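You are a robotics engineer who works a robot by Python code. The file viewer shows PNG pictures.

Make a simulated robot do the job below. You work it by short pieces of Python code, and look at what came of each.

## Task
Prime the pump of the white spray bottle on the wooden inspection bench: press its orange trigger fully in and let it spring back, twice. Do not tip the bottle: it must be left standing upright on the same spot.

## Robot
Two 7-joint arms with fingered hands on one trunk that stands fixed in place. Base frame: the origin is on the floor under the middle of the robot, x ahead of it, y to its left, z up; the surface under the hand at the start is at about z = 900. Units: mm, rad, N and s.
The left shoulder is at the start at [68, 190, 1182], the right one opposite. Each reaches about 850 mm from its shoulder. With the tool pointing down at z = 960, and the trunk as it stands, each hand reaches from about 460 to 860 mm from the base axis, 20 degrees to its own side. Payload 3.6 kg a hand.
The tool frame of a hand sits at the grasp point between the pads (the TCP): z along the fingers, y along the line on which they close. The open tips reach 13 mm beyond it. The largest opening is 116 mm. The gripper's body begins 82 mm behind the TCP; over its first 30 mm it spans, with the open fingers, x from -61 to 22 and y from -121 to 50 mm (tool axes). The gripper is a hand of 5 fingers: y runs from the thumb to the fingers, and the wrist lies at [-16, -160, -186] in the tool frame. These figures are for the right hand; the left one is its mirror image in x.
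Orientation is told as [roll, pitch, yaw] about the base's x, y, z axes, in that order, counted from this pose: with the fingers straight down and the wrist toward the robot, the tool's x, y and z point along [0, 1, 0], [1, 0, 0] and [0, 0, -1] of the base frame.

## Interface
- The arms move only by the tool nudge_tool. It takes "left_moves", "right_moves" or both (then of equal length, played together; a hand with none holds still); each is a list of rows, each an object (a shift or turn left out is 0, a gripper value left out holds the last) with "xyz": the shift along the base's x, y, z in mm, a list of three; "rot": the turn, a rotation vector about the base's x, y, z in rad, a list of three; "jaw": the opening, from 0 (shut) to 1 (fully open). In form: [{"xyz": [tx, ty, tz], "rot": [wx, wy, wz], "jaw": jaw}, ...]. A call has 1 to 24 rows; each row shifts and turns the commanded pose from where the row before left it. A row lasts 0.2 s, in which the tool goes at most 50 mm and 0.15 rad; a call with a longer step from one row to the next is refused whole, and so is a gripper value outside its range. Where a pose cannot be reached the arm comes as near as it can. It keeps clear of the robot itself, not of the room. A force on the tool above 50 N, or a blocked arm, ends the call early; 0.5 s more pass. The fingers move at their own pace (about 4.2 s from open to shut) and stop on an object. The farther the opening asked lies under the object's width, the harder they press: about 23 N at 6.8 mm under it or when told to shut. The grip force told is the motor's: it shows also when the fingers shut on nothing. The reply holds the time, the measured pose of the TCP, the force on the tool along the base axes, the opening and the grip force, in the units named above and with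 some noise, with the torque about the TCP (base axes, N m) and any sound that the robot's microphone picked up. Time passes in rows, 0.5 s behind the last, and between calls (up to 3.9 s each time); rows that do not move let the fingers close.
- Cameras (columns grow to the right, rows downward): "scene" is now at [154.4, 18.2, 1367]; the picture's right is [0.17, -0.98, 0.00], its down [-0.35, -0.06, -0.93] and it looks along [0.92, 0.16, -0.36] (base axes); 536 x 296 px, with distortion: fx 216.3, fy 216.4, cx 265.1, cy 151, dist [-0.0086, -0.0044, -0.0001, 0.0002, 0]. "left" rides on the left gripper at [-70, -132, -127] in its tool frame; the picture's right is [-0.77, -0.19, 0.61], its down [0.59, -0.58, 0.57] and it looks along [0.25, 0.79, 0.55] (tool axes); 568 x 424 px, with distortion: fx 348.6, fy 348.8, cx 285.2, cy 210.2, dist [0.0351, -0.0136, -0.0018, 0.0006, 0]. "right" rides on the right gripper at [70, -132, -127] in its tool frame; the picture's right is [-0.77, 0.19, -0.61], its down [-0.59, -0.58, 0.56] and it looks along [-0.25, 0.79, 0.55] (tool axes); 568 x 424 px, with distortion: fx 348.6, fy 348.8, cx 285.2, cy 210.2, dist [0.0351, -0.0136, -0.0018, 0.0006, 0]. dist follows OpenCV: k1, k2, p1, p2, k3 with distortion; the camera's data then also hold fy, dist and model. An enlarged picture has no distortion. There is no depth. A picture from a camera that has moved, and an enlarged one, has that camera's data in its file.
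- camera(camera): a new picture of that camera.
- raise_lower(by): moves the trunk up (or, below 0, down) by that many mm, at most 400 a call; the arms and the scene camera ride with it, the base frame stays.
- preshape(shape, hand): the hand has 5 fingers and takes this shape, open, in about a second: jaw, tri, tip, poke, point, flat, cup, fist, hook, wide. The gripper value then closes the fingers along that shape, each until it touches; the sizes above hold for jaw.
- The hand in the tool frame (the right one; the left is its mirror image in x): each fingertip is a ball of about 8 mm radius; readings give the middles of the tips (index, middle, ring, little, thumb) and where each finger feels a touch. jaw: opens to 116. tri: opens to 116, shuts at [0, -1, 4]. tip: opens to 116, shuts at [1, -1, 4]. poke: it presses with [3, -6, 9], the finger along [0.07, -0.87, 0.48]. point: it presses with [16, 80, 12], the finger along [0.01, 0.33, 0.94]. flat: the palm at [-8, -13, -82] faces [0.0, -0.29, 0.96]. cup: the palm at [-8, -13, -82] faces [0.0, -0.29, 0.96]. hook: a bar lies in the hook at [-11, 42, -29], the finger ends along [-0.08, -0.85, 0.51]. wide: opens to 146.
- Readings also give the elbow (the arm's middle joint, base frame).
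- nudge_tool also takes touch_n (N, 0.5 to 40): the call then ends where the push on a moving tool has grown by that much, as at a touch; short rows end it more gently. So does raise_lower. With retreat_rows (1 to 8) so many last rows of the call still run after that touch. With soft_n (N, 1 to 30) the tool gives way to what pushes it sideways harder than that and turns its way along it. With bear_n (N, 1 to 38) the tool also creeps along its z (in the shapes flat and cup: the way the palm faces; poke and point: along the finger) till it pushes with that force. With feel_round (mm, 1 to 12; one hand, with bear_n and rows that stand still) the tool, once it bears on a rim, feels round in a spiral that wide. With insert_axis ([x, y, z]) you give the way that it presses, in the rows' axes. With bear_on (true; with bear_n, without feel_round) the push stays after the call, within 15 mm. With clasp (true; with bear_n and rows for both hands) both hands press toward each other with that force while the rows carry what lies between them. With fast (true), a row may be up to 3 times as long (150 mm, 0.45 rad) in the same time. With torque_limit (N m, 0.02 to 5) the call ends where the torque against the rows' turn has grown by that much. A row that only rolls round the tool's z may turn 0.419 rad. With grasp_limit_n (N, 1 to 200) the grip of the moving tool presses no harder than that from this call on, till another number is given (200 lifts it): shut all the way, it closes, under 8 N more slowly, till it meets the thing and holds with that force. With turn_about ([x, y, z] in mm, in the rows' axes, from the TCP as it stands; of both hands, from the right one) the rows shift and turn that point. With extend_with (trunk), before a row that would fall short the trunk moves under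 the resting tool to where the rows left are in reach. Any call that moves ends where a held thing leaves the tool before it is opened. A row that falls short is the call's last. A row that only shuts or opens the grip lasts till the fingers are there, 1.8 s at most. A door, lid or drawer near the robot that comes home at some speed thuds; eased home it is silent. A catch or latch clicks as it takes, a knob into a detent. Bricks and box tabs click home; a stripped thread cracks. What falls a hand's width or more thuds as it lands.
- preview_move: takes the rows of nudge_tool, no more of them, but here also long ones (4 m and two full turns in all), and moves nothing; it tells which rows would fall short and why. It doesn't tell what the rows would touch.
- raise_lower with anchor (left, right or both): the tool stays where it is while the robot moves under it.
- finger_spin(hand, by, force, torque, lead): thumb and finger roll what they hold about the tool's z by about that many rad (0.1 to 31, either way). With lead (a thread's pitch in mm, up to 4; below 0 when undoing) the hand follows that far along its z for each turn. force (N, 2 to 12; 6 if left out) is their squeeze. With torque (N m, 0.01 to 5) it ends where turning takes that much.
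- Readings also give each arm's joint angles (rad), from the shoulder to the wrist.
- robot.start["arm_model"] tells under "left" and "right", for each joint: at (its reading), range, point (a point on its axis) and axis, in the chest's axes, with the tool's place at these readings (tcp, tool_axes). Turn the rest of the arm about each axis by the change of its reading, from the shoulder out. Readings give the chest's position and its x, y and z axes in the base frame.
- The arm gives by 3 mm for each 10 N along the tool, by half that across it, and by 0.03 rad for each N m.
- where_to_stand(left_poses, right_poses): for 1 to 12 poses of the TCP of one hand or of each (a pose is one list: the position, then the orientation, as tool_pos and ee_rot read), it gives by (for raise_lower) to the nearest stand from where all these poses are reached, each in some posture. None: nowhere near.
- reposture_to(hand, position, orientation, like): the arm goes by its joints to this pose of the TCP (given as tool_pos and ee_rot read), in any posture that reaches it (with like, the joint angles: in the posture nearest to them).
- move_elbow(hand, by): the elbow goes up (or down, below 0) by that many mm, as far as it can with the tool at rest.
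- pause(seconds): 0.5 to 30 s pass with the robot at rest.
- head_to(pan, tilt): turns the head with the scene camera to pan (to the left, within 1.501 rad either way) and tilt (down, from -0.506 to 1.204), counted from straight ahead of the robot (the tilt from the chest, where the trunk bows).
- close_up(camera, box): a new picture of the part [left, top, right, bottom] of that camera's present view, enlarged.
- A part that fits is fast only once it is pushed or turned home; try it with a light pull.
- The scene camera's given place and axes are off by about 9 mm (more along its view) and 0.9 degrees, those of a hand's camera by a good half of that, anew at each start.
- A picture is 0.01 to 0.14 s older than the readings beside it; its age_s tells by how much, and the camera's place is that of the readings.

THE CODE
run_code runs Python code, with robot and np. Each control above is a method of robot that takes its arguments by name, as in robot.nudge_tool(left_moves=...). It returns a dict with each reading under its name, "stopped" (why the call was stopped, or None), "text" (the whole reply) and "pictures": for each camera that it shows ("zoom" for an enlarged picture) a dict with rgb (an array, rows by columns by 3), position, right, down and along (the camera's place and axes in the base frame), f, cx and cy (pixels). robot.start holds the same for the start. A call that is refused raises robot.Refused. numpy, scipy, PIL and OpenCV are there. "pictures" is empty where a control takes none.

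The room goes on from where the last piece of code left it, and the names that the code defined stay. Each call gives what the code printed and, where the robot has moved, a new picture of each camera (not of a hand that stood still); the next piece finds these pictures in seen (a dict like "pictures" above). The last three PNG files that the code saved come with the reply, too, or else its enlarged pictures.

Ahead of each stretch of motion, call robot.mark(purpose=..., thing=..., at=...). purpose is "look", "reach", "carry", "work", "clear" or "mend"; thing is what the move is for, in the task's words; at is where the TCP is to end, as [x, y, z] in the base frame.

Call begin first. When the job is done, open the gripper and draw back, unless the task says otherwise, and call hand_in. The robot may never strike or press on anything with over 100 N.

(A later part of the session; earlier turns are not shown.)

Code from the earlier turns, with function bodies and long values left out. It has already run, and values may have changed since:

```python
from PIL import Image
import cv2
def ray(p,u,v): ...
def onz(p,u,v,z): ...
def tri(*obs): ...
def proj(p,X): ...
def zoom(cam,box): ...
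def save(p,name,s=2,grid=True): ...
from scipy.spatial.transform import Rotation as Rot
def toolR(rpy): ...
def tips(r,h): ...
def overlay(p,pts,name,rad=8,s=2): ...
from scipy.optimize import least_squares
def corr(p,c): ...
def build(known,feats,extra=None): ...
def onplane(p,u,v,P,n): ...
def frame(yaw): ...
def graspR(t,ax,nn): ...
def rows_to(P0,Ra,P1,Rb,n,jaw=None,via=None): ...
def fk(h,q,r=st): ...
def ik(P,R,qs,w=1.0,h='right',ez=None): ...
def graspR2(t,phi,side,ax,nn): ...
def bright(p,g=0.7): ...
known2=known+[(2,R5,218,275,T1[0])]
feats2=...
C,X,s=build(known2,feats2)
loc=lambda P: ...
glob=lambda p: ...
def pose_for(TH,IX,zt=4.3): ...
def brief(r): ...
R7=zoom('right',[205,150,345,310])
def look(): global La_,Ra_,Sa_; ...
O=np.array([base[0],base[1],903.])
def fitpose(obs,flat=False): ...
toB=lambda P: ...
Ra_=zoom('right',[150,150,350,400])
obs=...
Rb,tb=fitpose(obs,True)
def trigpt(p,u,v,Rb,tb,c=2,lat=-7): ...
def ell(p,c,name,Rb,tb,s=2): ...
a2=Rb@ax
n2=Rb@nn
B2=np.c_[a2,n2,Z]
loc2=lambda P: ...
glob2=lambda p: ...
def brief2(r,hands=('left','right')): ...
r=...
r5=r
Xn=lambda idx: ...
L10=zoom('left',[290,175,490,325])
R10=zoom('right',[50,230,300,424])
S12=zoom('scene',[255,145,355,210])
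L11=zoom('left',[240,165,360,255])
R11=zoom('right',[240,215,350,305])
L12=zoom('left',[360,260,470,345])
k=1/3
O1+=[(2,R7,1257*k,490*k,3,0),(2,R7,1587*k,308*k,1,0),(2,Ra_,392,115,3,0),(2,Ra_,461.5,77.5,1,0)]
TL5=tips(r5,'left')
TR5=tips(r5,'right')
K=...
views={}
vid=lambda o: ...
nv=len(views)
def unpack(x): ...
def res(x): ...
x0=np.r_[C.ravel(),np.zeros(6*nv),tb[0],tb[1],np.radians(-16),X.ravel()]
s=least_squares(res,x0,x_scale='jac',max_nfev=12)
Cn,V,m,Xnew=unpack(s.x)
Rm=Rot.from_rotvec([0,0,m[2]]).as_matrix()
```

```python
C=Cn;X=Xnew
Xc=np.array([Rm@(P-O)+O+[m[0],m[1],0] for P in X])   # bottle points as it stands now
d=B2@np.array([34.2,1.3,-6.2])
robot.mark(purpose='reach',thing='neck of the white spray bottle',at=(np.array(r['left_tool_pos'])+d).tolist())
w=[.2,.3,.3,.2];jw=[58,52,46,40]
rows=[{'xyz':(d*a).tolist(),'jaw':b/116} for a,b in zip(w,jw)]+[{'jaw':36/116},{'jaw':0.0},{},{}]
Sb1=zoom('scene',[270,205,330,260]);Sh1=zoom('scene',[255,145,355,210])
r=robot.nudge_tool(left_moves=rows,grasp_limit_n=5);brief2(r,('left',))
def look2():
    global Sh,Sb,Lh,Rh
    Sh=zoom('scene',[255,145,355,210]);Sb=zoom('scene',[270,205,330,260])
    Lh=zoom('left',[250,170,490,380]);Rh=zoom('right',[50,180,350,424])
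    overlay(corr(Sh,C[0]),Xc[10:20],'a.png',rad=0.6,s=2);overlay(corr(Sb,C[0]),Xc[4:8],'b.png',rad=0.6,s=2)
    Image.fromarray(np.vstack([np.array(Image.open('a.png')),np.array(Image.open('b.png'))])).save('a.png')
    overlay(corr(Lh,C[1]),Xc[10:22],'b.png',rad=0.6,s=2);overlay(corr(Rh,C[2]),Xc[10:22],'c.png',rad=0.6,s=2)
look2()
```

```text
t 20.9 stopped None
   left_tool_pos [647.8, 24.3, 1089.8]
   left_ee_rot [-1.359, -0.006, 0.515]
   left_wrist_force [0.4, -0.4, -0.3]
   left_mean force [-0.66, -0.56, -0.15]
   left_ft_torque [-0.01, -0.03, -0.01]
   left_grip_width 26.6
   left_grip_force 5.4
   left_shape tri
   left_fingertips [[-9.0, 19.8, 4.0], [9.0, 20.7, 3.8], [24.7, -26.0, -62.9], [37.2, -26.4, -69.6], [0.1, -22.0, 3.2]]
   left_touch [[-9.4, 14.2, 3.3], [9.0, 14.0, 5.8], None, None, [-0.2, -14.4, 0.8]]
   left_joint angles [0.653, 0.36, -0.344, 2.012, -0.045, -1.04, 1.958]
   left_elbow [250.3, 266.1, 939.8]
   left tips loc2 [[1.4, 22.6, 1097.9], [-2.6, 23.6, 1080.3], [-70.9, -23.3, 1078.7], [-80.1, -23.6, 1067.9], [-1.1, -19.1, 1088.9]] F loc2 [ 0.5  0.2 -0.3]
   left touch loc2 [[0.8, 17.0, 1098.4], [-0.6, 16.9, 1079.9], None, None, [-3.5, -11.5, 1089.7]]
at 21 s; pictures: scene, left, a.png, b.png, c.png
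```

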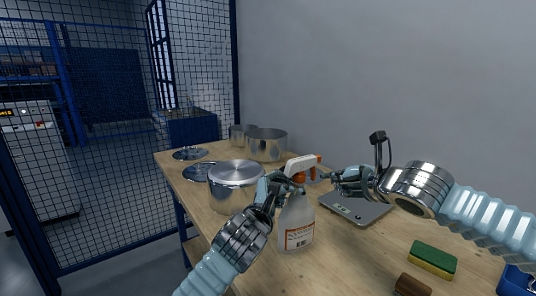

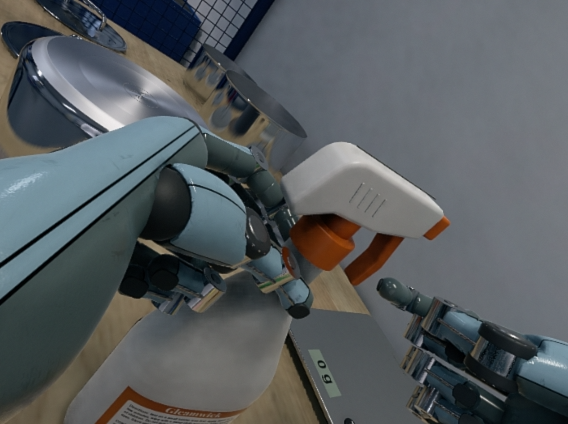

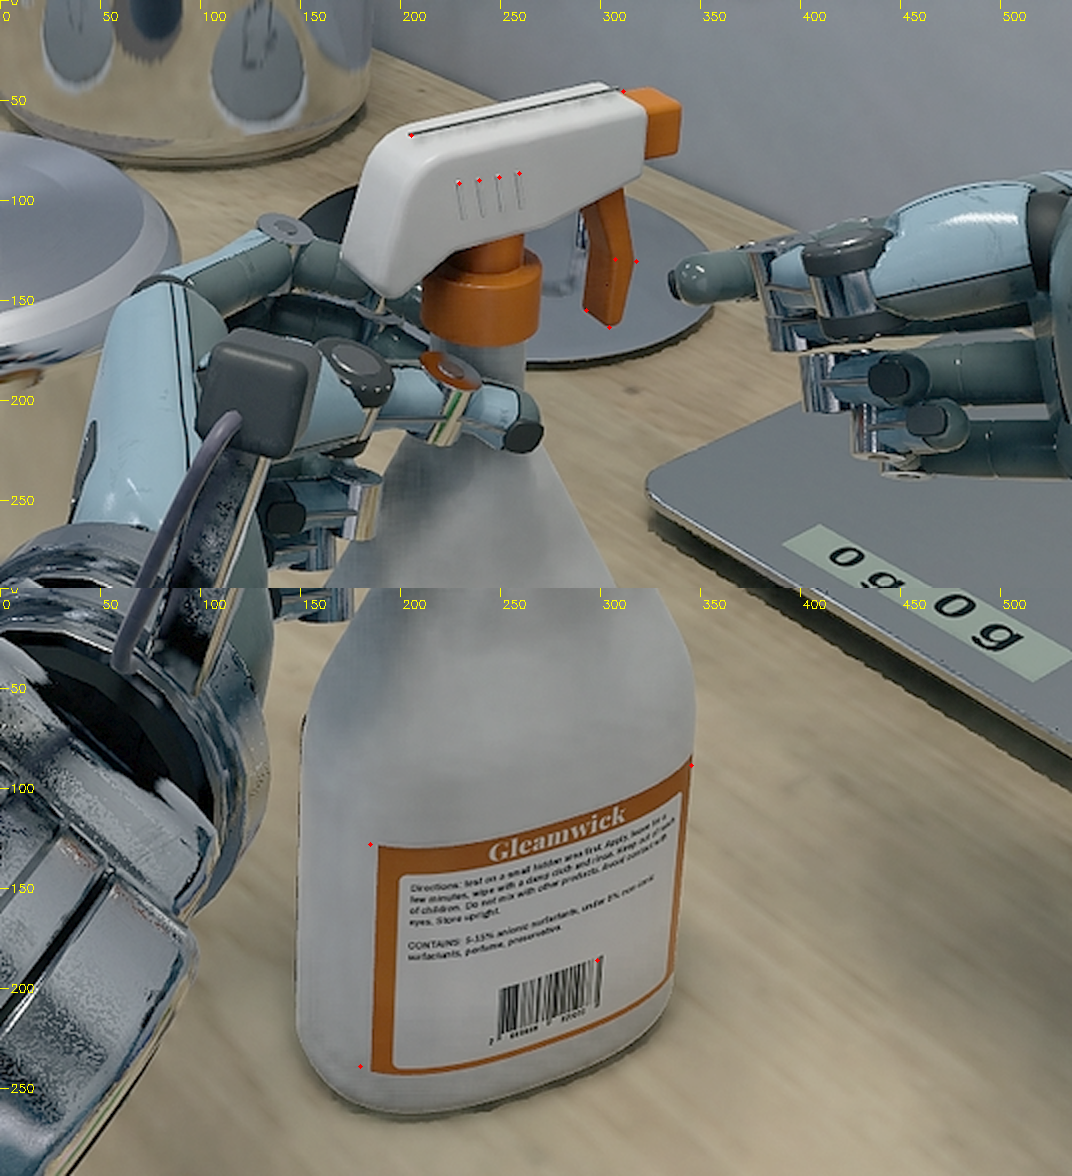

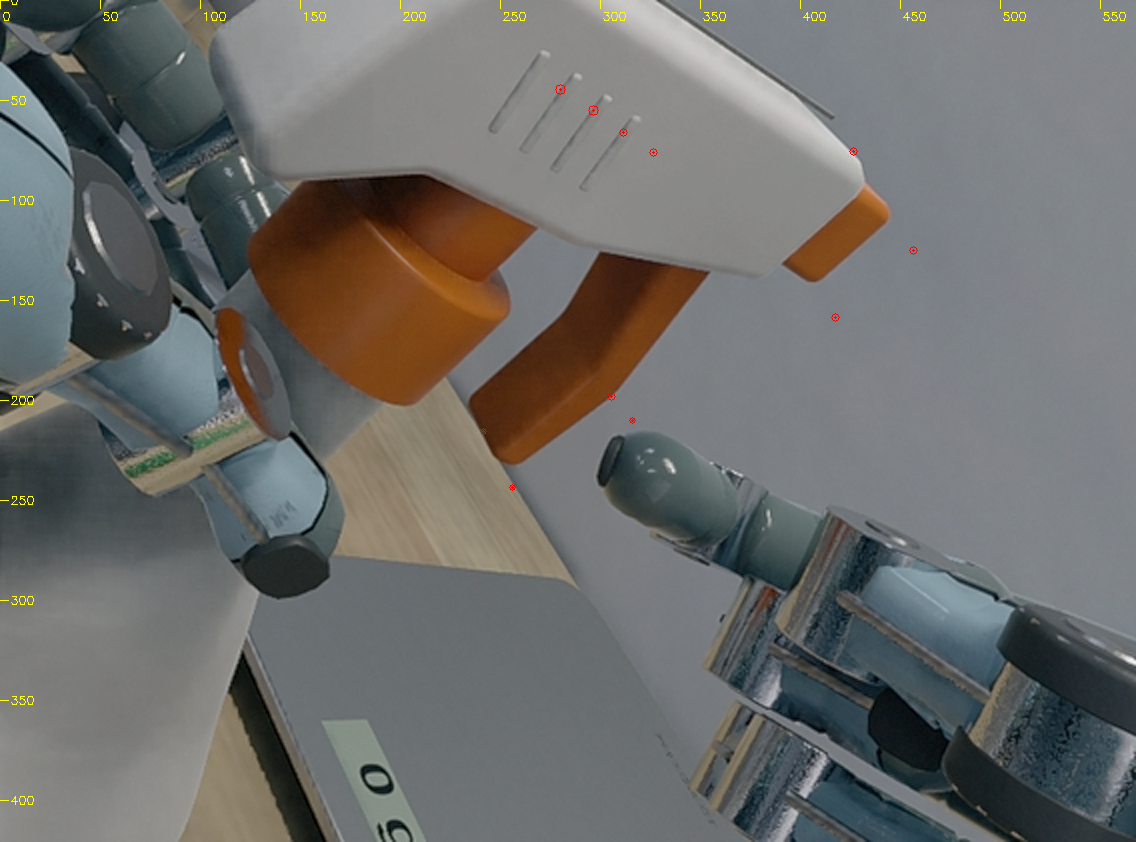

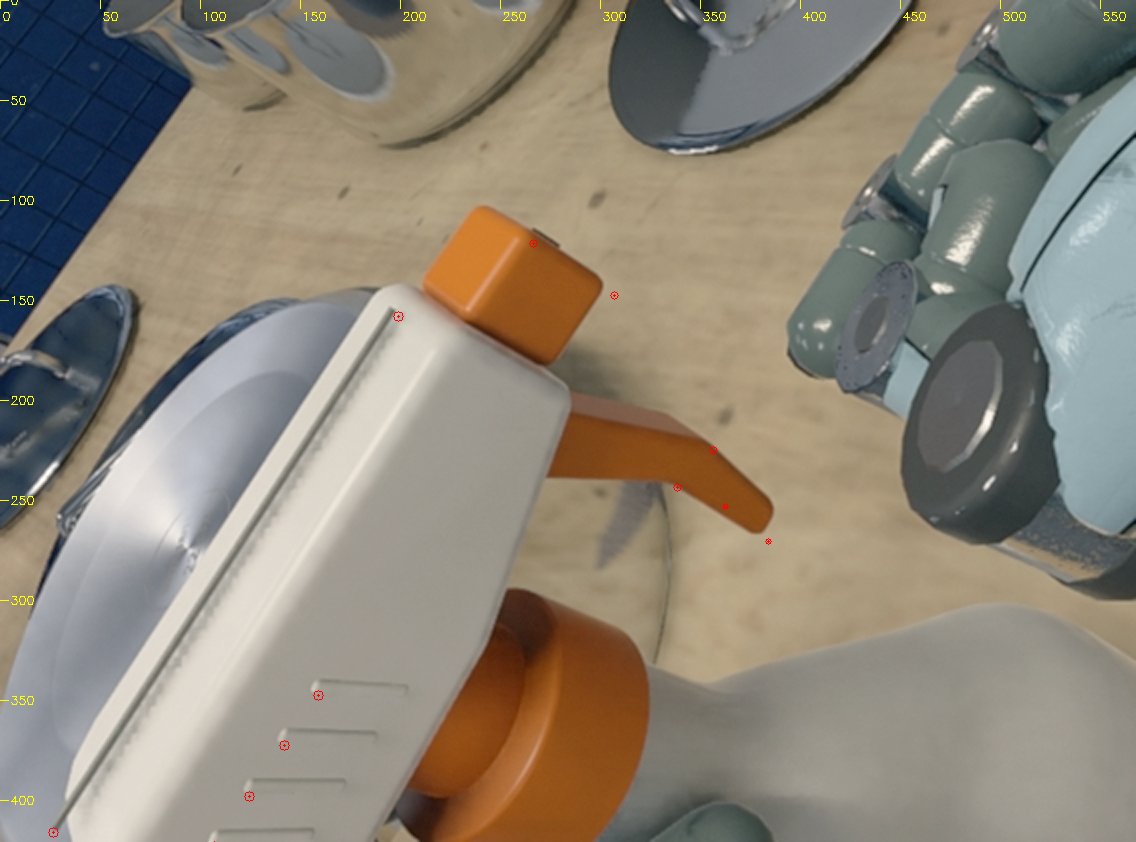

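```python
print((Lh['position']-r['left_tool_pos'])@toolR(r['left_ee_rot']),proj(corr(Lh,C[1]),tips(r,'right')[0]))
robot.mark(purpose='reach',thing='neck of the white spray bottle',at=list(r['left_tool_pos']))
r=robot.nudge_tool(left_moves=[{'jaw':0.0},{},{}],grasp_limit_n=20);brief2(r,('left',))
look2()
```

```text
[ -70.504 -129.948 -127.737] [[333.428 249.264]]
t 21.7 stopped None
   left_tool_pos [647.7, 24.5, 1089.9]
   left_ee_rot [-1.359, -0.006, 0.515]
   left_wrist_force [-0.4, -1.1, 0.7]
   left_mean force [-0.39, -0.5, 0.37]
   left_ft_torque [0.02, 0.06, 0.05]
   left_grip_width 23.8
   left_grip_force 19.9
   left_shape tri
   left_fingertips [[-9.5, 20.0, 5.2], [8.7, 20.4, 4.4], [25.9, -25.8, -64.2], [37.9, -27.1, -71.1], [0.1, -19.2, 4.0]]
   left_touch [[-9.7, 14.9, 4.3], [8.5, 15.3, 4.8], None, None, [-0.3, -13.6, 2.1]]
   left_joint angles [0.653, 0.36, -0.344, 2.014, -0.047, -1.04, 1.958]
   left_elbow [250.3, 266.1, 939.8]
   left tips loc2 [[2.5, 22.8, 1098.2], [-2.1, 23.3, 1080.6], [-72.7, -23.0, 1077.9], [-81.9, -24.3, 1067.6], [-0.6, -16.3, 1088.8]] F loc2 [ 0.8 -0.9  0.7]
   left touch loc2 [[1.7, 17.7, 1098.6], [-1.7, 18.2, 1080.7], None, None, [-2.4, -10.7, 1089.7]]
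at 22 s; pictures: scene, a.png, b.png, c.png
```

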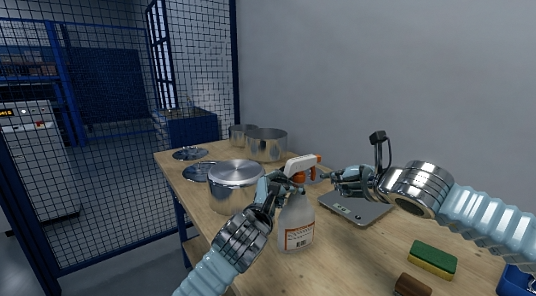

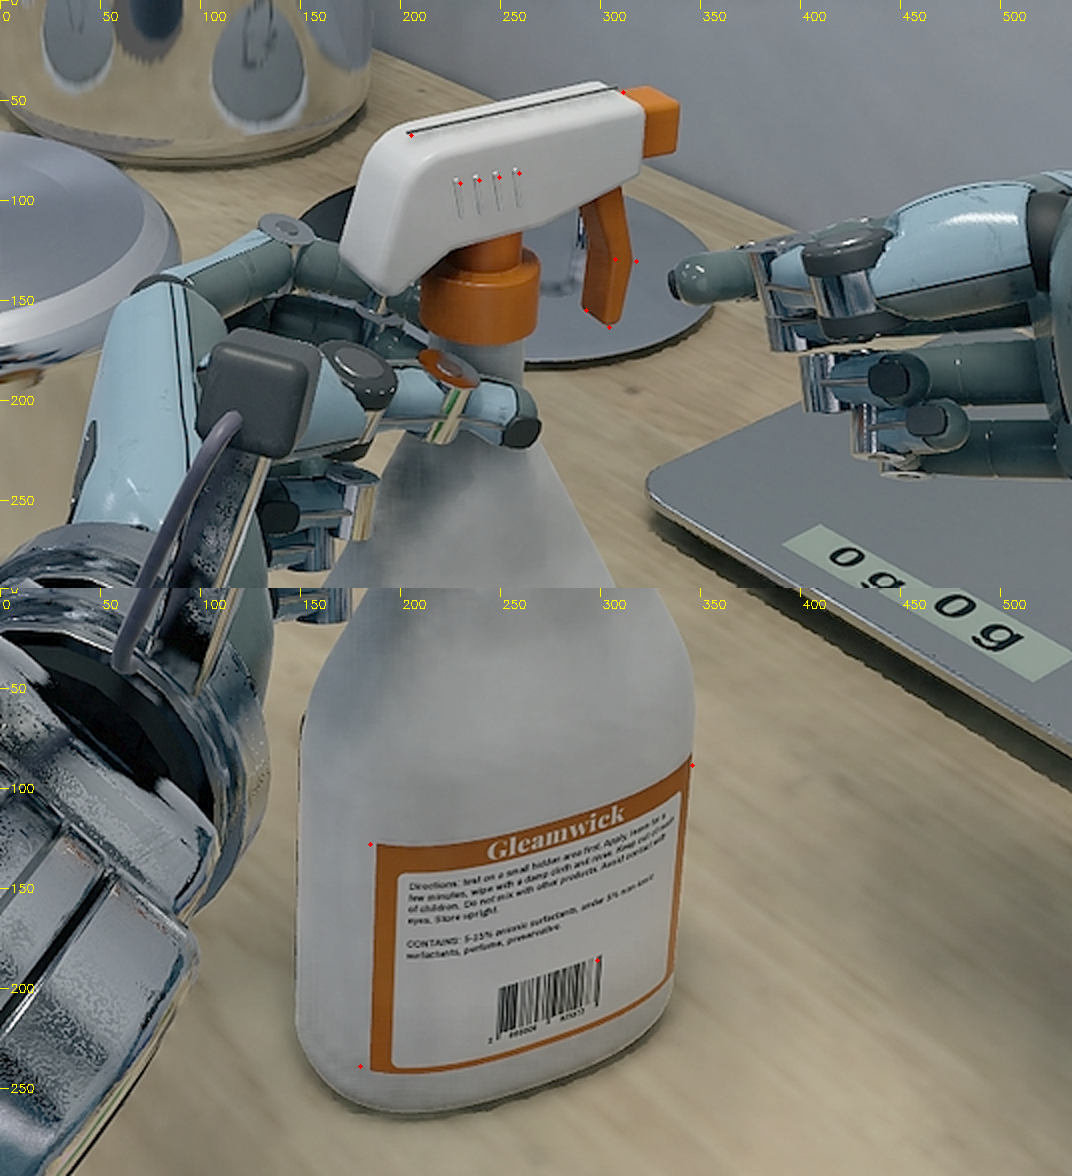

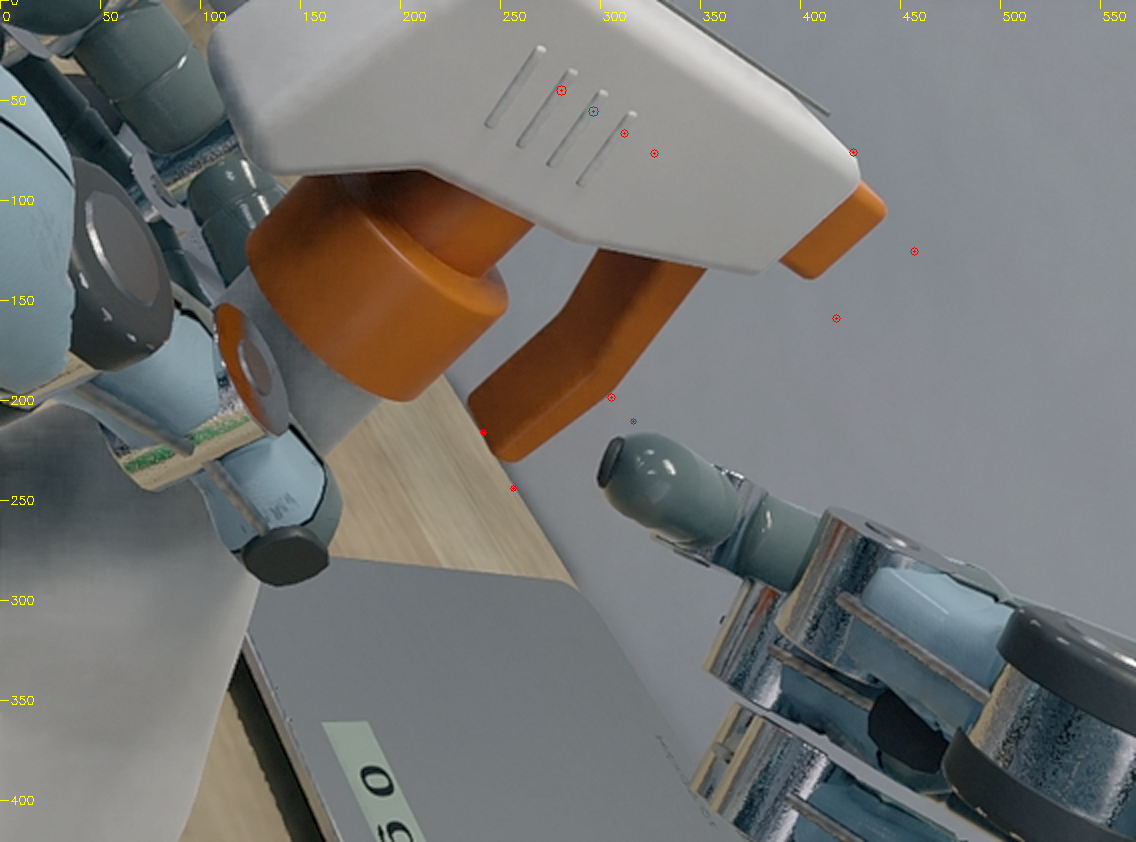

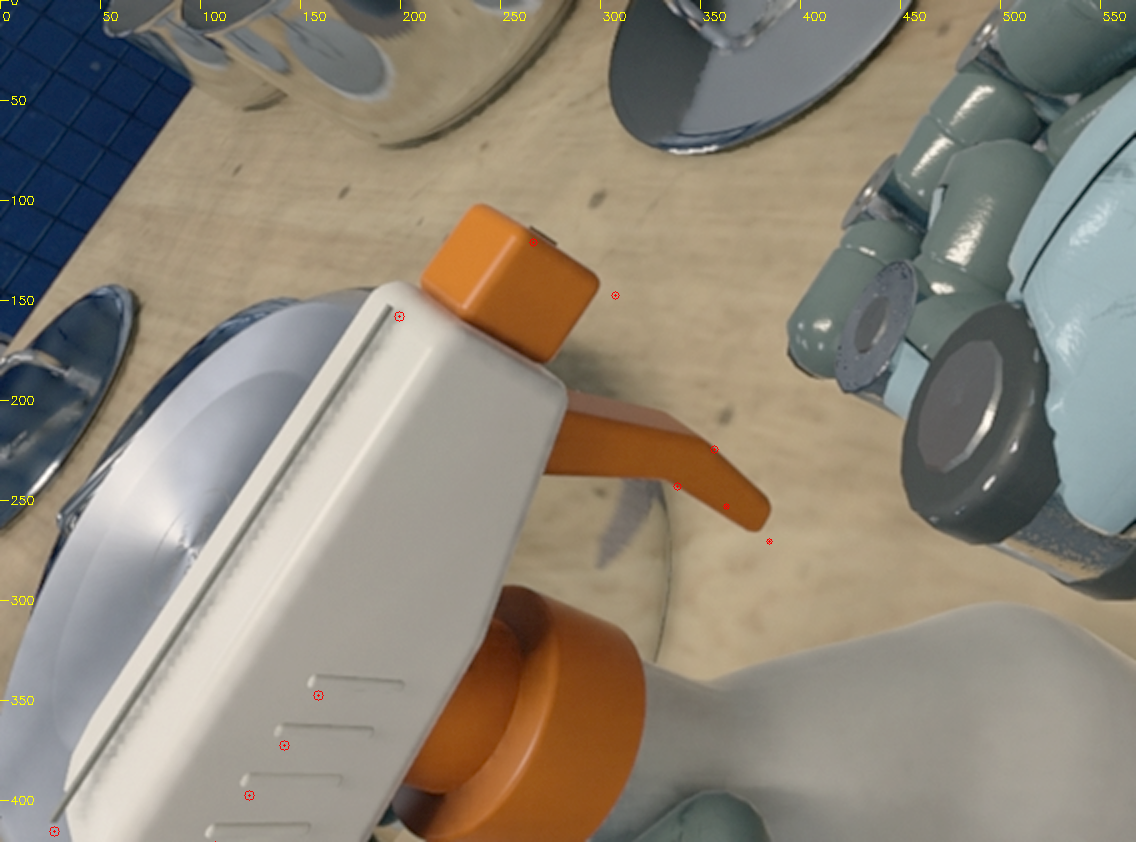

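```python
r6=r;Sh0,Sb_0,Lh0,Rh0=Sh,Sb,Lh,Rh
cR=C[2]+V[vid((2,R10))];cL=C[1]+V[vid((1,L10))];cS=C[0]+V[0]
Pt,e=tri((corr(L12,cL),256,229),(corr(R11,cR),205,277),(corr(S12,cS),351,140));print('tip ball',loc2(Pt),e)
Rh_=dict(Rh);Rh_.update({k:R10[k] for k in('position','right','down','along')})
for nm,(u,v),(u2,v2),i in [('front',(194.5,153),(309,44),11),('rear',(27,410),(203.5,66),10),('rib',(156,340.5),(257,85),15)]:
    P=onz(corr(Rh_,cR),u-.5,v-.5,Xc[i,2]+0.2);print(nm,loc2(P),loc2(P)-loc2(Xc[i]))
print(loc2(tips(r,'right')[0]),r['right_wrist_force'])
```

```text
tip ball [  72.323    1.614 1108.336] [1.1, 0.7, 1.5]
front [  40.956    4.085 1171.621] [-0.413  2.121  0.2  ]
rear [ -23.176    1.502 1167.593] [0.131 0.243 0.2  ]
rib [   3.061   -8.986 1157.725] [-0.235  1.469  0.2  ]
[  73.526    0.852 1109.657] [-0.1, -0.9, 0.0]
at 22 s; pictures: none, as the robot has not moved
```

```python
u=-(a2+0.035*n2);u/=np.linalg.norm(u)
P=np.array(r['right_tool_pos'])
d=B2@np.array([-14,2.8,0.])
robot.mark(purpose='reach',thing='orange trigger of the white spray bottle',at=(P+d).tolist())
r=robot.nudge_tool(right_moves=[{'xyz':(d*k).tolist()} for k in (.35,.4,.25)],left_moves=[{'xyz':[0,0,-0.5]}]*3)
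brief2(r)
Pstart=np.array(r['right_tool_pos'])
robot.mark(purpose='work',thing='orange trigger of the white spray bottle',at=(Pstart+24*u).tolist())
r=robot.nudge_tool(right_moves=[{'xyz':(2*u).tolist()}]*7,touch_n=10);brief2(r)
print('travel',(np.array(r['right_tool_pos'])-Pstart)@u)
look2()
```

```text
t 22.6 stopped None
   left_tool_pos [646.8, 23.4, 1089.9]
   left_ee_rot [-1.362, -0.008, 0.512]
   left_wrist_force [-1.3, -1.2, 3.2]
   left_ft_torque [0.0, 0.01, 0.02]
   left_grip_width 23.5
   left_grip_force 20.4
   left_shape tri
   left_fingertips [[-9.5, 20.0, 5.2], [9.0, 19.6, 4.7], [26.4, -25.6, -65.0], [38.0, -27.1, -72.6], [0.1, -19.2, 4.0]]
   left_touch [[-10.7, 15.6, 4.0], [8.9, 15.0, 5.9], None, None, [0.1, -14.1, 1.2]]
   left_joint angles [0.649, 0.36, -0.346, 2.018, -0.049, -1.038, 1.958]
   left_elbow [249.2, 267.0, 939.6]
   right_tool_pos [676.1, -35.7, 1108.7]
   right_ee_rot [1.23, 0.284, -0.379]
   right_wrist_force [-0.7, 0.2, 0.1]
   right_ft_torque [-0.01, 0.02, 0.02]
   right_grip_width 0.2
   right_grip_force 0.1
   right_shape poke
   right_fingertips [[2.8, 0.6, 4.7], [-8.2, -19.6, -41.1], [-25.1, -25.9, -50.8], [-37.5, -29.5, -59.5], [7.4, -8.6, -40.0]]
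   right_joint angles [1.162, 0.951, -0.803, 1.838, -2.464, 0.937, -0.806]
   right_elbow [313.9, -376.9, 1127.9]
   left tips loc2 [[3.0, 21.5, 1098.3], [-1.3, 21.2, 1080.3], [-73.1, -23.9, 1077.3], [-82.9, -25.4, 1067.6], [-0.1, -17.6, 1088.8]] F loc2 [ 0.4 -1.7  3.2]
   left touch loc2 [[2.1, 17.1, 1099.7], [-0.1, 16.6, 1080.1], None, None, [-2.9, -12.5, 1089.4]]
   right tips loc2 [[59.2, 2.8, 1109.6], [74.6, -44.9, 1120.0], [76.4, -62.4, 1109.5], [79.6, -75.8, 1102.1], [82.0, -30.9, 1130.6]] F loc2 [-0.5 -0.5  0.1]
t 24.5 stopped None
   left_tool_pos [647.0, 26.2, 1090.0]
   left_ee_rot [-1.362, -0.008, 0.512]
   left_wrist_force [-4.1, 2.4, 3.4]
   left_ft_torque [0.02, 0.03, -0.01]
   left_grip_width 23.5
   left_grip_force 20.2
   left_shape tri
   left_fingertips [[-9.5, 20.0, 5.2], [8.9, 19.5, 4.0], [26.4, -25.6, -65.0], [38.0, -27.1, -72.6], [0.1, -19.2, 4.0]]
   left_touch [[-9.1, 14.5, 4.1], [8.8, 15.4, 5.0], None, None, [0.3, -13.6, 1.7]]
   left_joint angles [0.648, 0.363, -0.342, 2.021, -0.047, -1.04, 1.957]
   left_elbow [246.6, 268.9, 938.8]
   right_tool_pos [670.0, -25.5, 1108.0]
   right_ee_rot [1.232, 0.283, -0.387]
   right_wrist_force [3.8, -3.7, -1.1]
   right_ft_torque [0.02, 0.01, -0.09]
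   right_grip_width 0.2
   right_grip_force 0.1
   right_shape poke
   right_fingertips [[1.9, 1.5, 5.0], [-8.2, -19.6, -41.1], [-25.1, -25.9, -50.8], [-37.5, -29.5, -59.5], [7.4, -8.6, -40.0]]
   right_touch [[6.2, 0.9, 13.1], None, None, None, None]
   right_joint angles [1.166, 0.932, -0.805, 1.862, -2.496, 0.976, -0.773]
   right_elbow [314.4, -373.2, 1130.7]
   left tips loc2 [[0.7, 23.0, 1098.4], [-4.3, 22.7, 1080.6], [-75.4, -22.4, 1077.4], [-85.3, -23.8, 1067.7], [-2.5, -16.1, 1088.9]] F loc2 [-4.1 -2.4  3.4]
   left touch loc2 [[-0.5, 17.5, 1098.2], [-3.3, 18.6, 1080.5], None, None, [-4.8, -10.5, 1089.2]]
   right tips loc2 [[47.8, 2.9, 1107.7], [62.4, -45.4, 1119.2], [64.0, -62.9, 1108.7], [67.1, -76.2, 1101.3], [69.9, -31.4, 1129.9]] F loc2 [ 5.1  1.5 -1.1]
   right touch loc2 [[42.0, 9.9, 1109.2], None, None, None, None]
travel 11.884465719893026
at 25 s; pictures: scene, right, a.png, b.png, c.png
```

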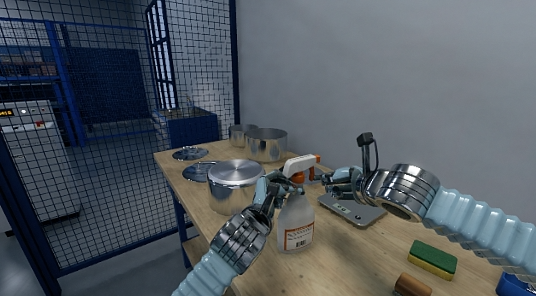

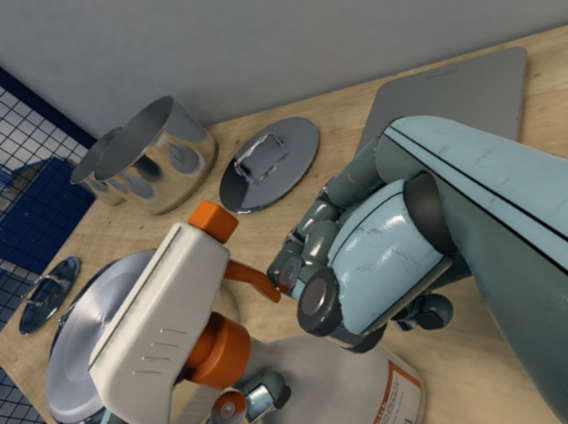

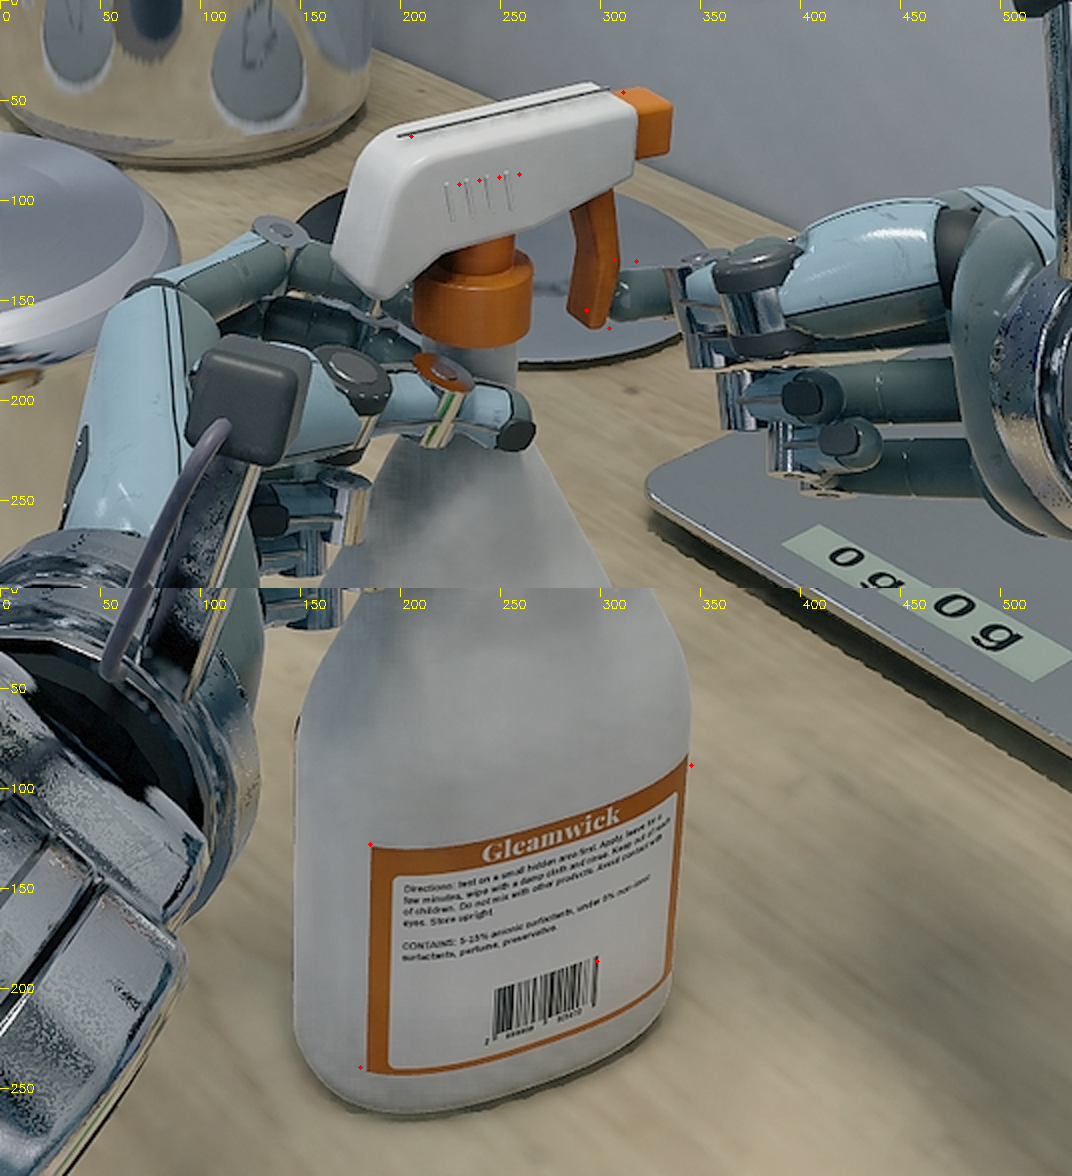

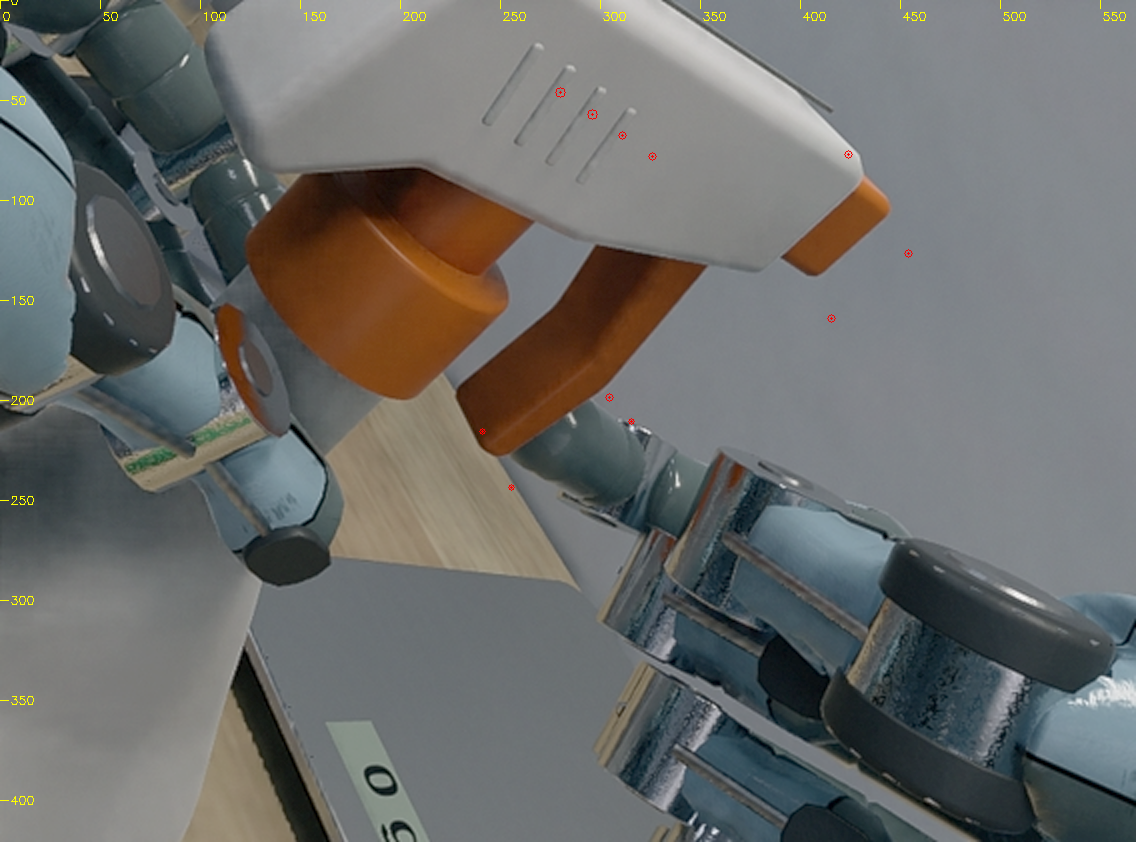

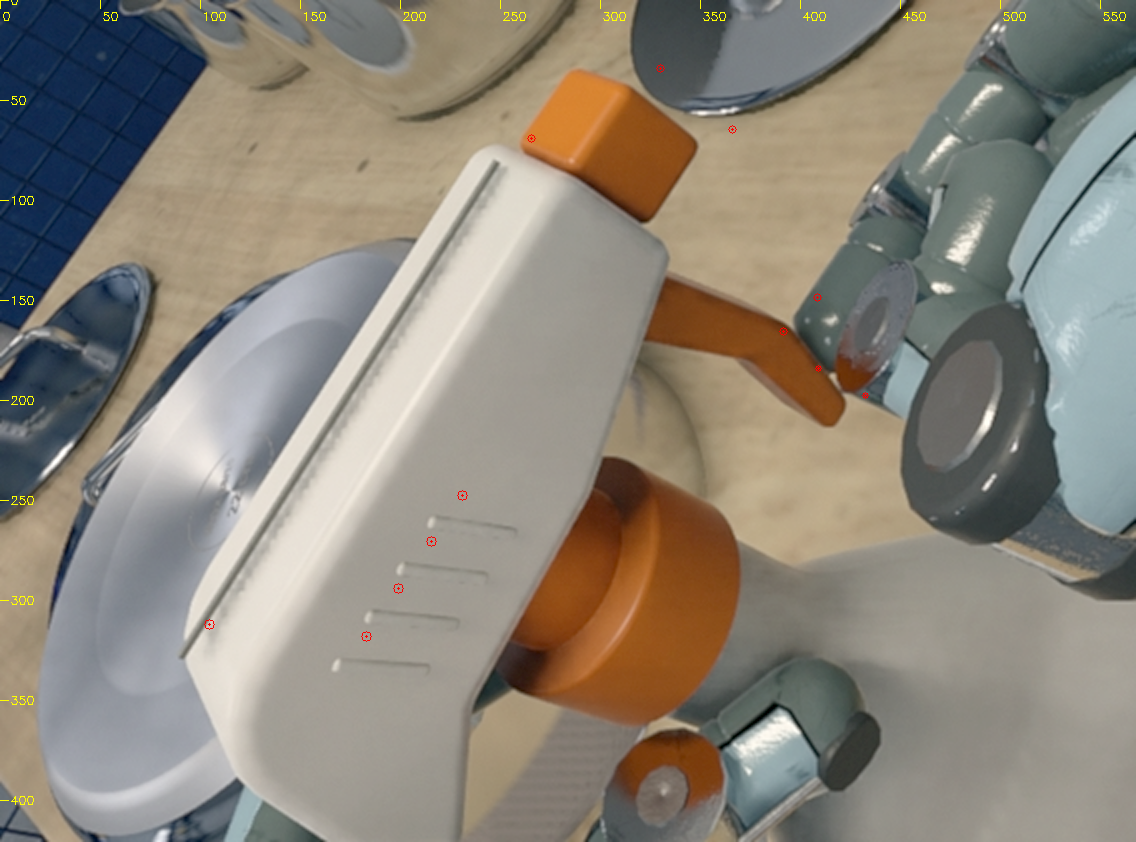

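```python
cmdR=14.;cmdL=0.
r=robot.nudge_tool(right_moves=[{'xyz':(2*u).tolist()}]*5,left_moves=[{'xyz':(-0.7*u).tolist()}]*5,touch_n=8);brief2(r)
cmdR+=10;cmdL+=3.5
print('travel',(np.array(r['right_tool_pos'])-Pstart)@u)
look2()
```

```text
t 26.0 stopped None
   left_tool_pos [649.4, 25.1, 1088.7]
   left_ee_rot [-1.361, -0.007, 0.517]
   left_wrist_force [-7.2, 5.7, 3.6]
   left_ft_torque [-0.02, 0.0, 0.03]
   left_grip_width 23.5
   left_grip_force 20.0
   left_shape tri
   left_fingertips [[-10.1, 18.5, 4.3], [8.9, 19.5, 4.0], [26.4, -25.6, -65.0], [38.0, -27.1, -72.6], [0.1, -19.2, 4.0]]
   left_touch [[-9.9, 13.6, 4.0], [9.2, 15.2, 6.1], None, None, [-0.1, -14.7, 2.2]]
   left_joint angles [0.651, 0.356, -0.344, 2.014, -0.054, -1.038, 1.957]
   left_elbow [247.3, 268.2, 938.5]
   right_tool_pos [667.0, -18.7, 1106.5]
   right_ee_rot [1.226, 0.284, -0.39]
   right_wrist_force [6.4, -6.9, -3.5]
   right_ft_torque [-0.04, 0.03, -0.14]
   right_grip_width 0.2
   right_grip_force 0.1
   right_shape poke
   right_fingertips [[2.7, 1.5, 5.2], [-9.9, -20.4, -40.9], [-25.1, -25.9, -50.8], [-37.5, -29.5, -59.5], [7.4, -8.6, -40.0]]
   right_touch [[6.8, -0.6, 14.4], None, None, None, None]
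   right_joint angles [1.169, 0.916, -0.81, 1.876, -2.513, 1.004, -0.757]
   right_elbow [318.7, -368.2, 1125.1]
   heard click
   left tips loc2 [[2.0, 23.1, 1097.8], [-2.3, 24.2, 1079.3], [-73.2, -21.2, 1076.2], [-83.0, -22.7, 1066.5], [-0.2, -14.5, 1087.6]] F loc2 [-8.5 -3.5  3.6]
   left touch loc2 [[1.7, 18.2, 1097.6], [-0.3, 19.9, 1078.5], None, None, [-2.0, -10.0, 1088.2]]
   right tips loc2 [[40.3, 4.1, 1106.8], [54.1, -45.7, 1116.5], [56.5, -62.2, 1107.6], [59.6, -75.6, 1100.2], [62.4, -30.6, 1128.6]] F loc2 [ 9.2  2.2 -3.5]
   right touch loc2 [[32.6, 10.9, 1108.1], None, None, None, None]
travel 19.25248862276025
at 26 s; pictures: scene, right, a.png, b.png, c.png
```

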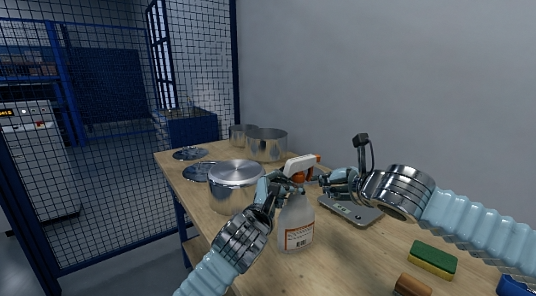

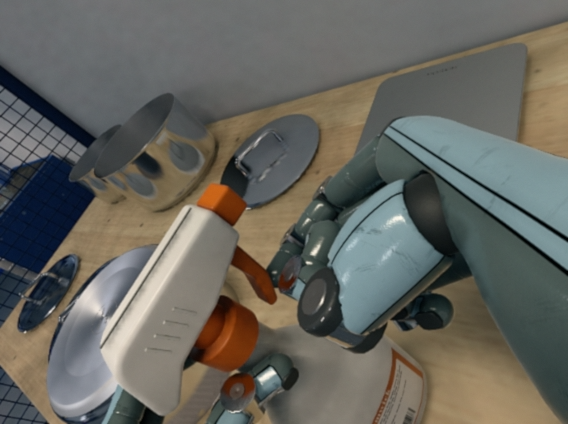

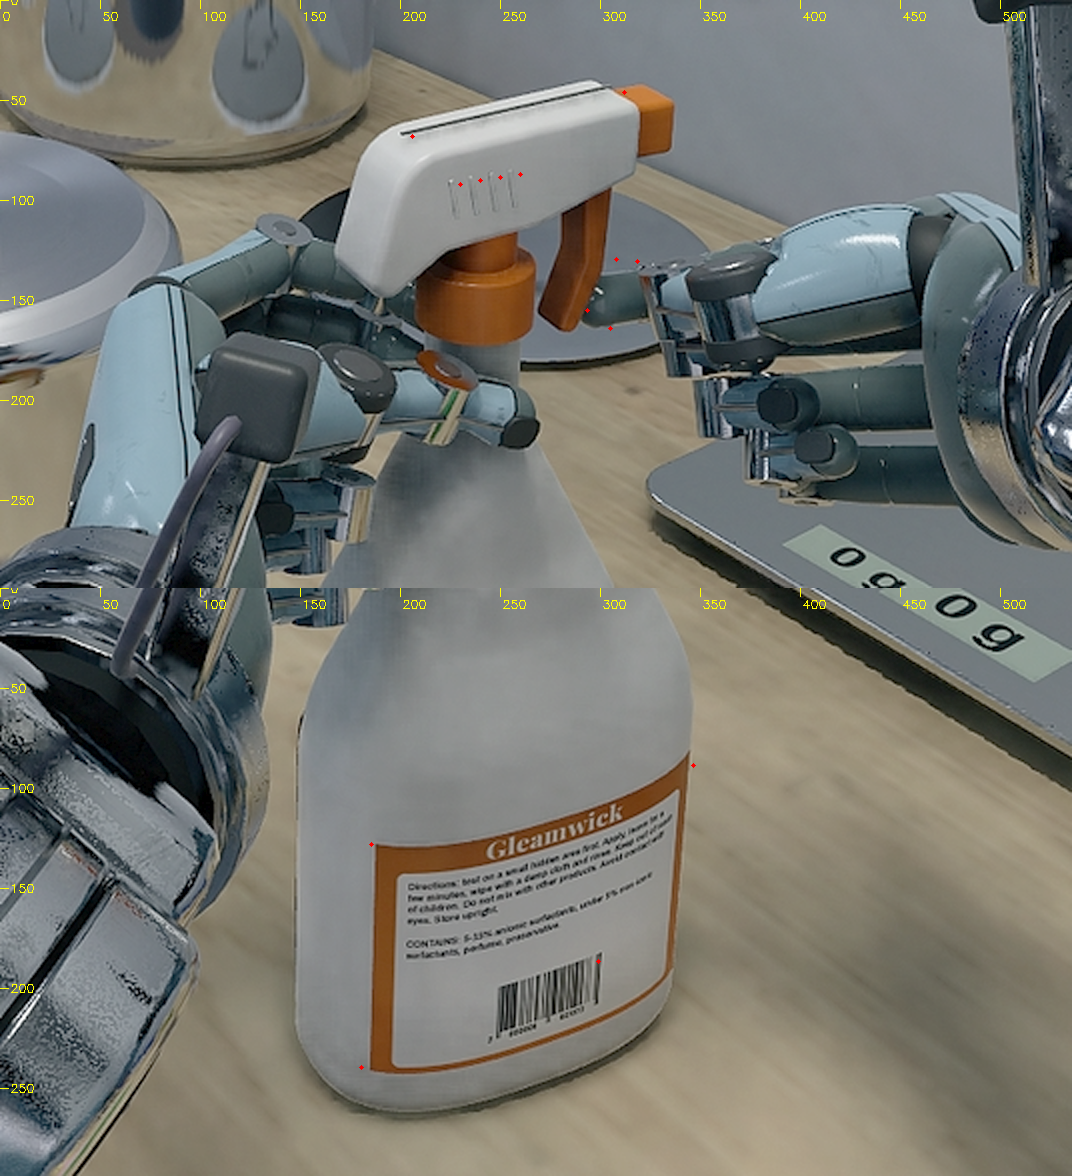

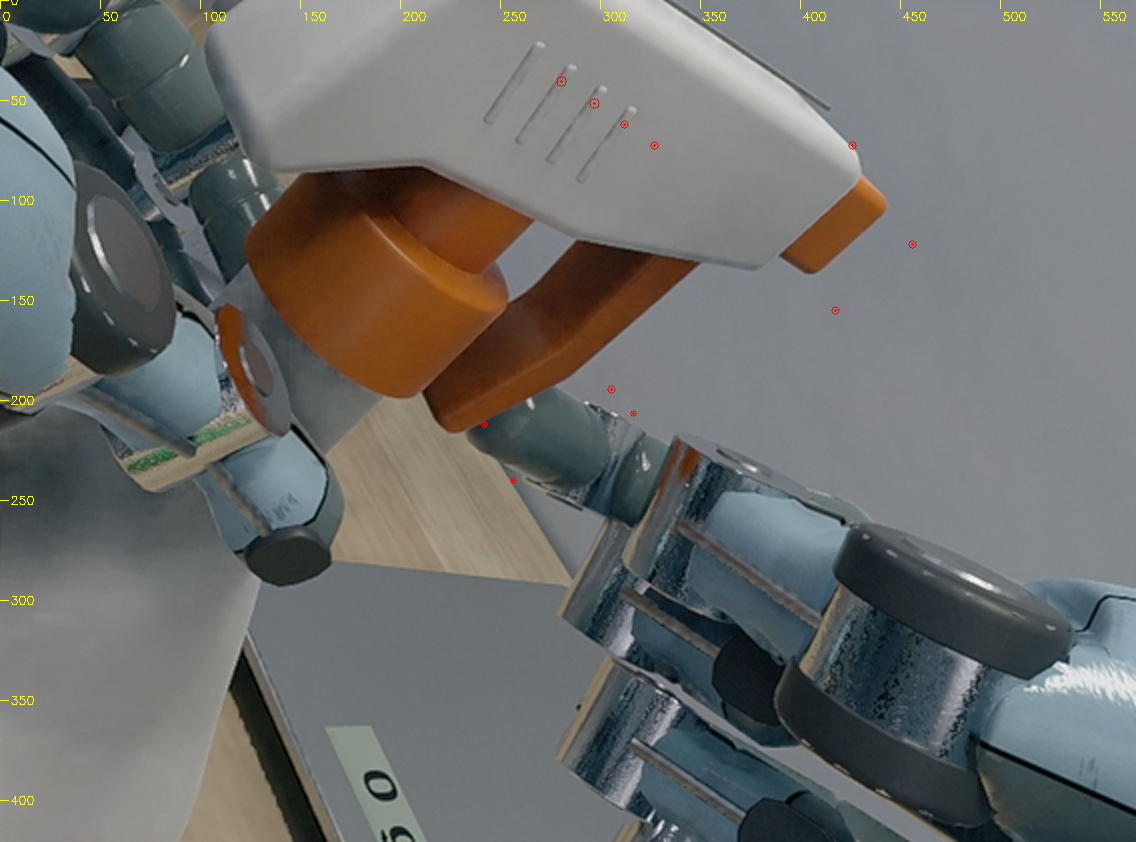

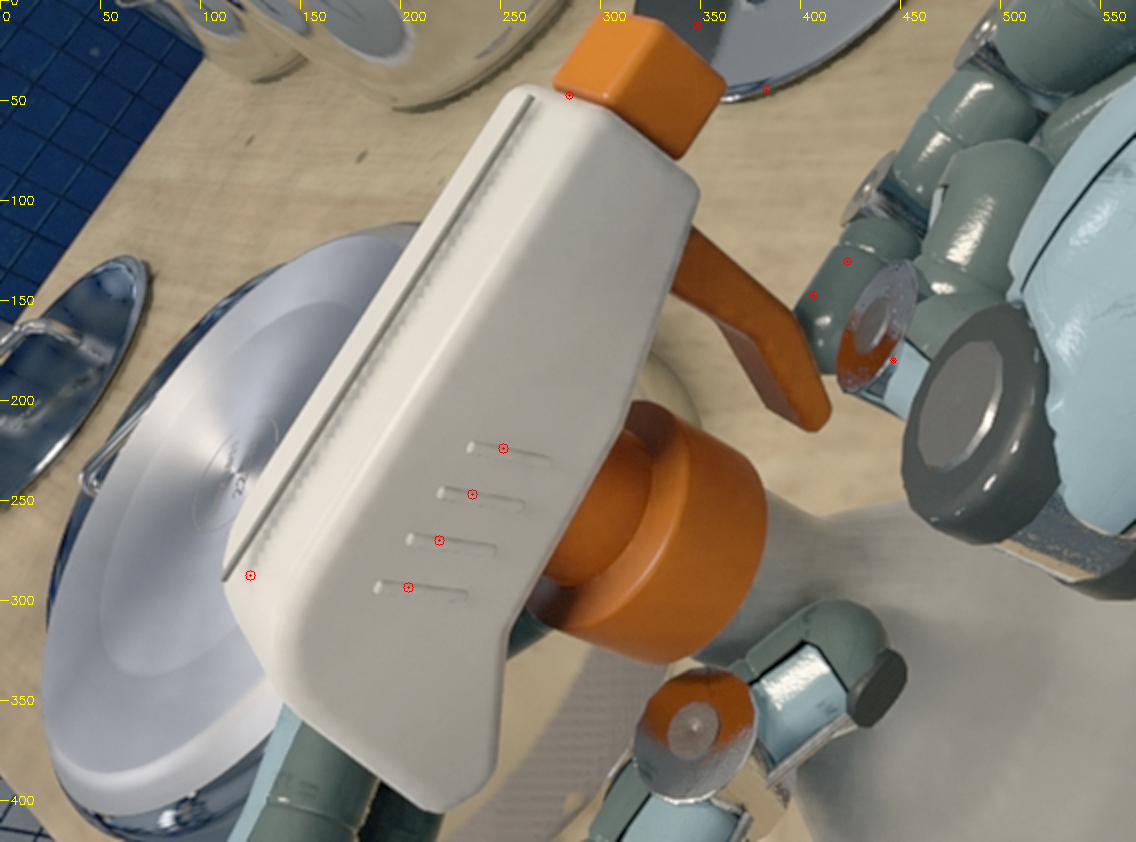

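```python
Lh1=Lh
def trig_tip(p):
    # lowest orange pixels of the trigger in the left hand's picture
    im=cv2.GaussianBlur(p['rgb'],(3,3),0).astype(float);m=(im[...,0]>1.6*im[...,1])&(im[...,0]>3*im[...,2])&(im[...,0]>45)
    m[:200]=False;m[:,:190]=False;m[:,300:]=False;m[250:]=False
    v,uu=np.nonzero(m);b=v>=v.max()-1
    return round(uu[b].mean(),1),v.max(),m.sum()
print('rest',trig_tip(Lh0),'click',trig_tip(Lh1))
r=robot.nudge_tool(right_moves=[{'xyz':(1.2*u).tolist()}]*3,left_moves=[{'xyz':(-0.7*u).tolist()}]*3,touch_n=7);brief2(r)
cmdR+=3.6;cmdL+=2.1
print('travel',(np.array(r['right_tool_pos'])-Pstart)@u)
look2();print('now',trig_tip(Lh))
```

```text
rest (np.float64(254.5), np.int64(230), np.int64(1163)) click (np.float64(227.1), np.int64(215), np.int64(376))
t 27.1 stopped None
   left_tool_pos [648.7, 23.0, 1089.3]
   left_ee_rot [-1.359, -0.007, 0.517]
   left_wrist_force [-8.1, 8.8, 2.4]
   left_ft_torque [0.02, 0.0, 0.03]
   left_grip_width 23.5
   left_grip_force 20.3
   left_shape tri
   left_fingertips [[-10.1, 18.5, 4.3], [8.9, 19.5, 4.0], [26.4, -25.6, -65.0], [38.0, -27.1, -72.6], [0.1, -19.2, 4.0]]
   left_touch [[-9.1, 13.8, 3.8], [9.2, 15.2, 4.5], None, None, [0.0, -14.0, 1.6]]
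   left_joint angles [0.653, 0.354, -0.344, 2.014, -0.054, -1.042, 1.957]
   left_elbow [250.0, 265.8, 938.0]
   right_tool_pos [667.2, -18.0, 1105.1]
   right_ee_rot [1.222, 0.287, -0.396]
   right_wrist_force [7.3, -7.7, -5.1]
   right_ft_torque [-0.05, 0.03, -0.15]
   right_grip_width 0.2
   right_grip_force 0.0
   right_shape poke
   right_fingertips [[4.5, 1.4, 4.8], [-11.9, -21.2, -41.3], [-25.1, -25.9, -50.8], [-37.5, -29.5, -59.5], [7.4, -8.6, -40.0]]
   right_touch [[7.5, -0.8, 13.6], None, None, None, None]
   right_joint angles [1.171, 0.911, -0.812, 1.878, -2.52, 1.014, -0.75]
   right_elbow [318.5, -367.8, 1125.5]
   left tips loc2 [[3.5, 21.5, 1098.4], [-0.8, 22.6, 1079.9], [-71.7, -22.8, 1077.0], [-81.6, -24.3, 1067.2], [1.2, -16.2, 1088.2]] F loc2 [-11.6  -2.7   2.4]
   left touch loc2 [[2.8, 16.8, 1097.5], [-0.4, 18.3, 1079.5], None, None, [-1.1, -11.0, 1088.9]]
   right tips loc2 [[40.0, 5.1, 1107.2], [53.1, -46.8, 1113.9], [55.7, -61.7, 1106.5], [58.7, -75.1, 1099.2], [61.7, -30.1, 1127.3]] F loc2 [10.3  2.6 -5.1]
   right touch loc2 [[32.6, 11.1, 1107.6], None, None, None, None]
travel 19.746236152747574
now (np.float64(222.5), np.int64(212), np.int64(302))
at 27 s; pictures: scene, a.png, b.png, c.png
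```

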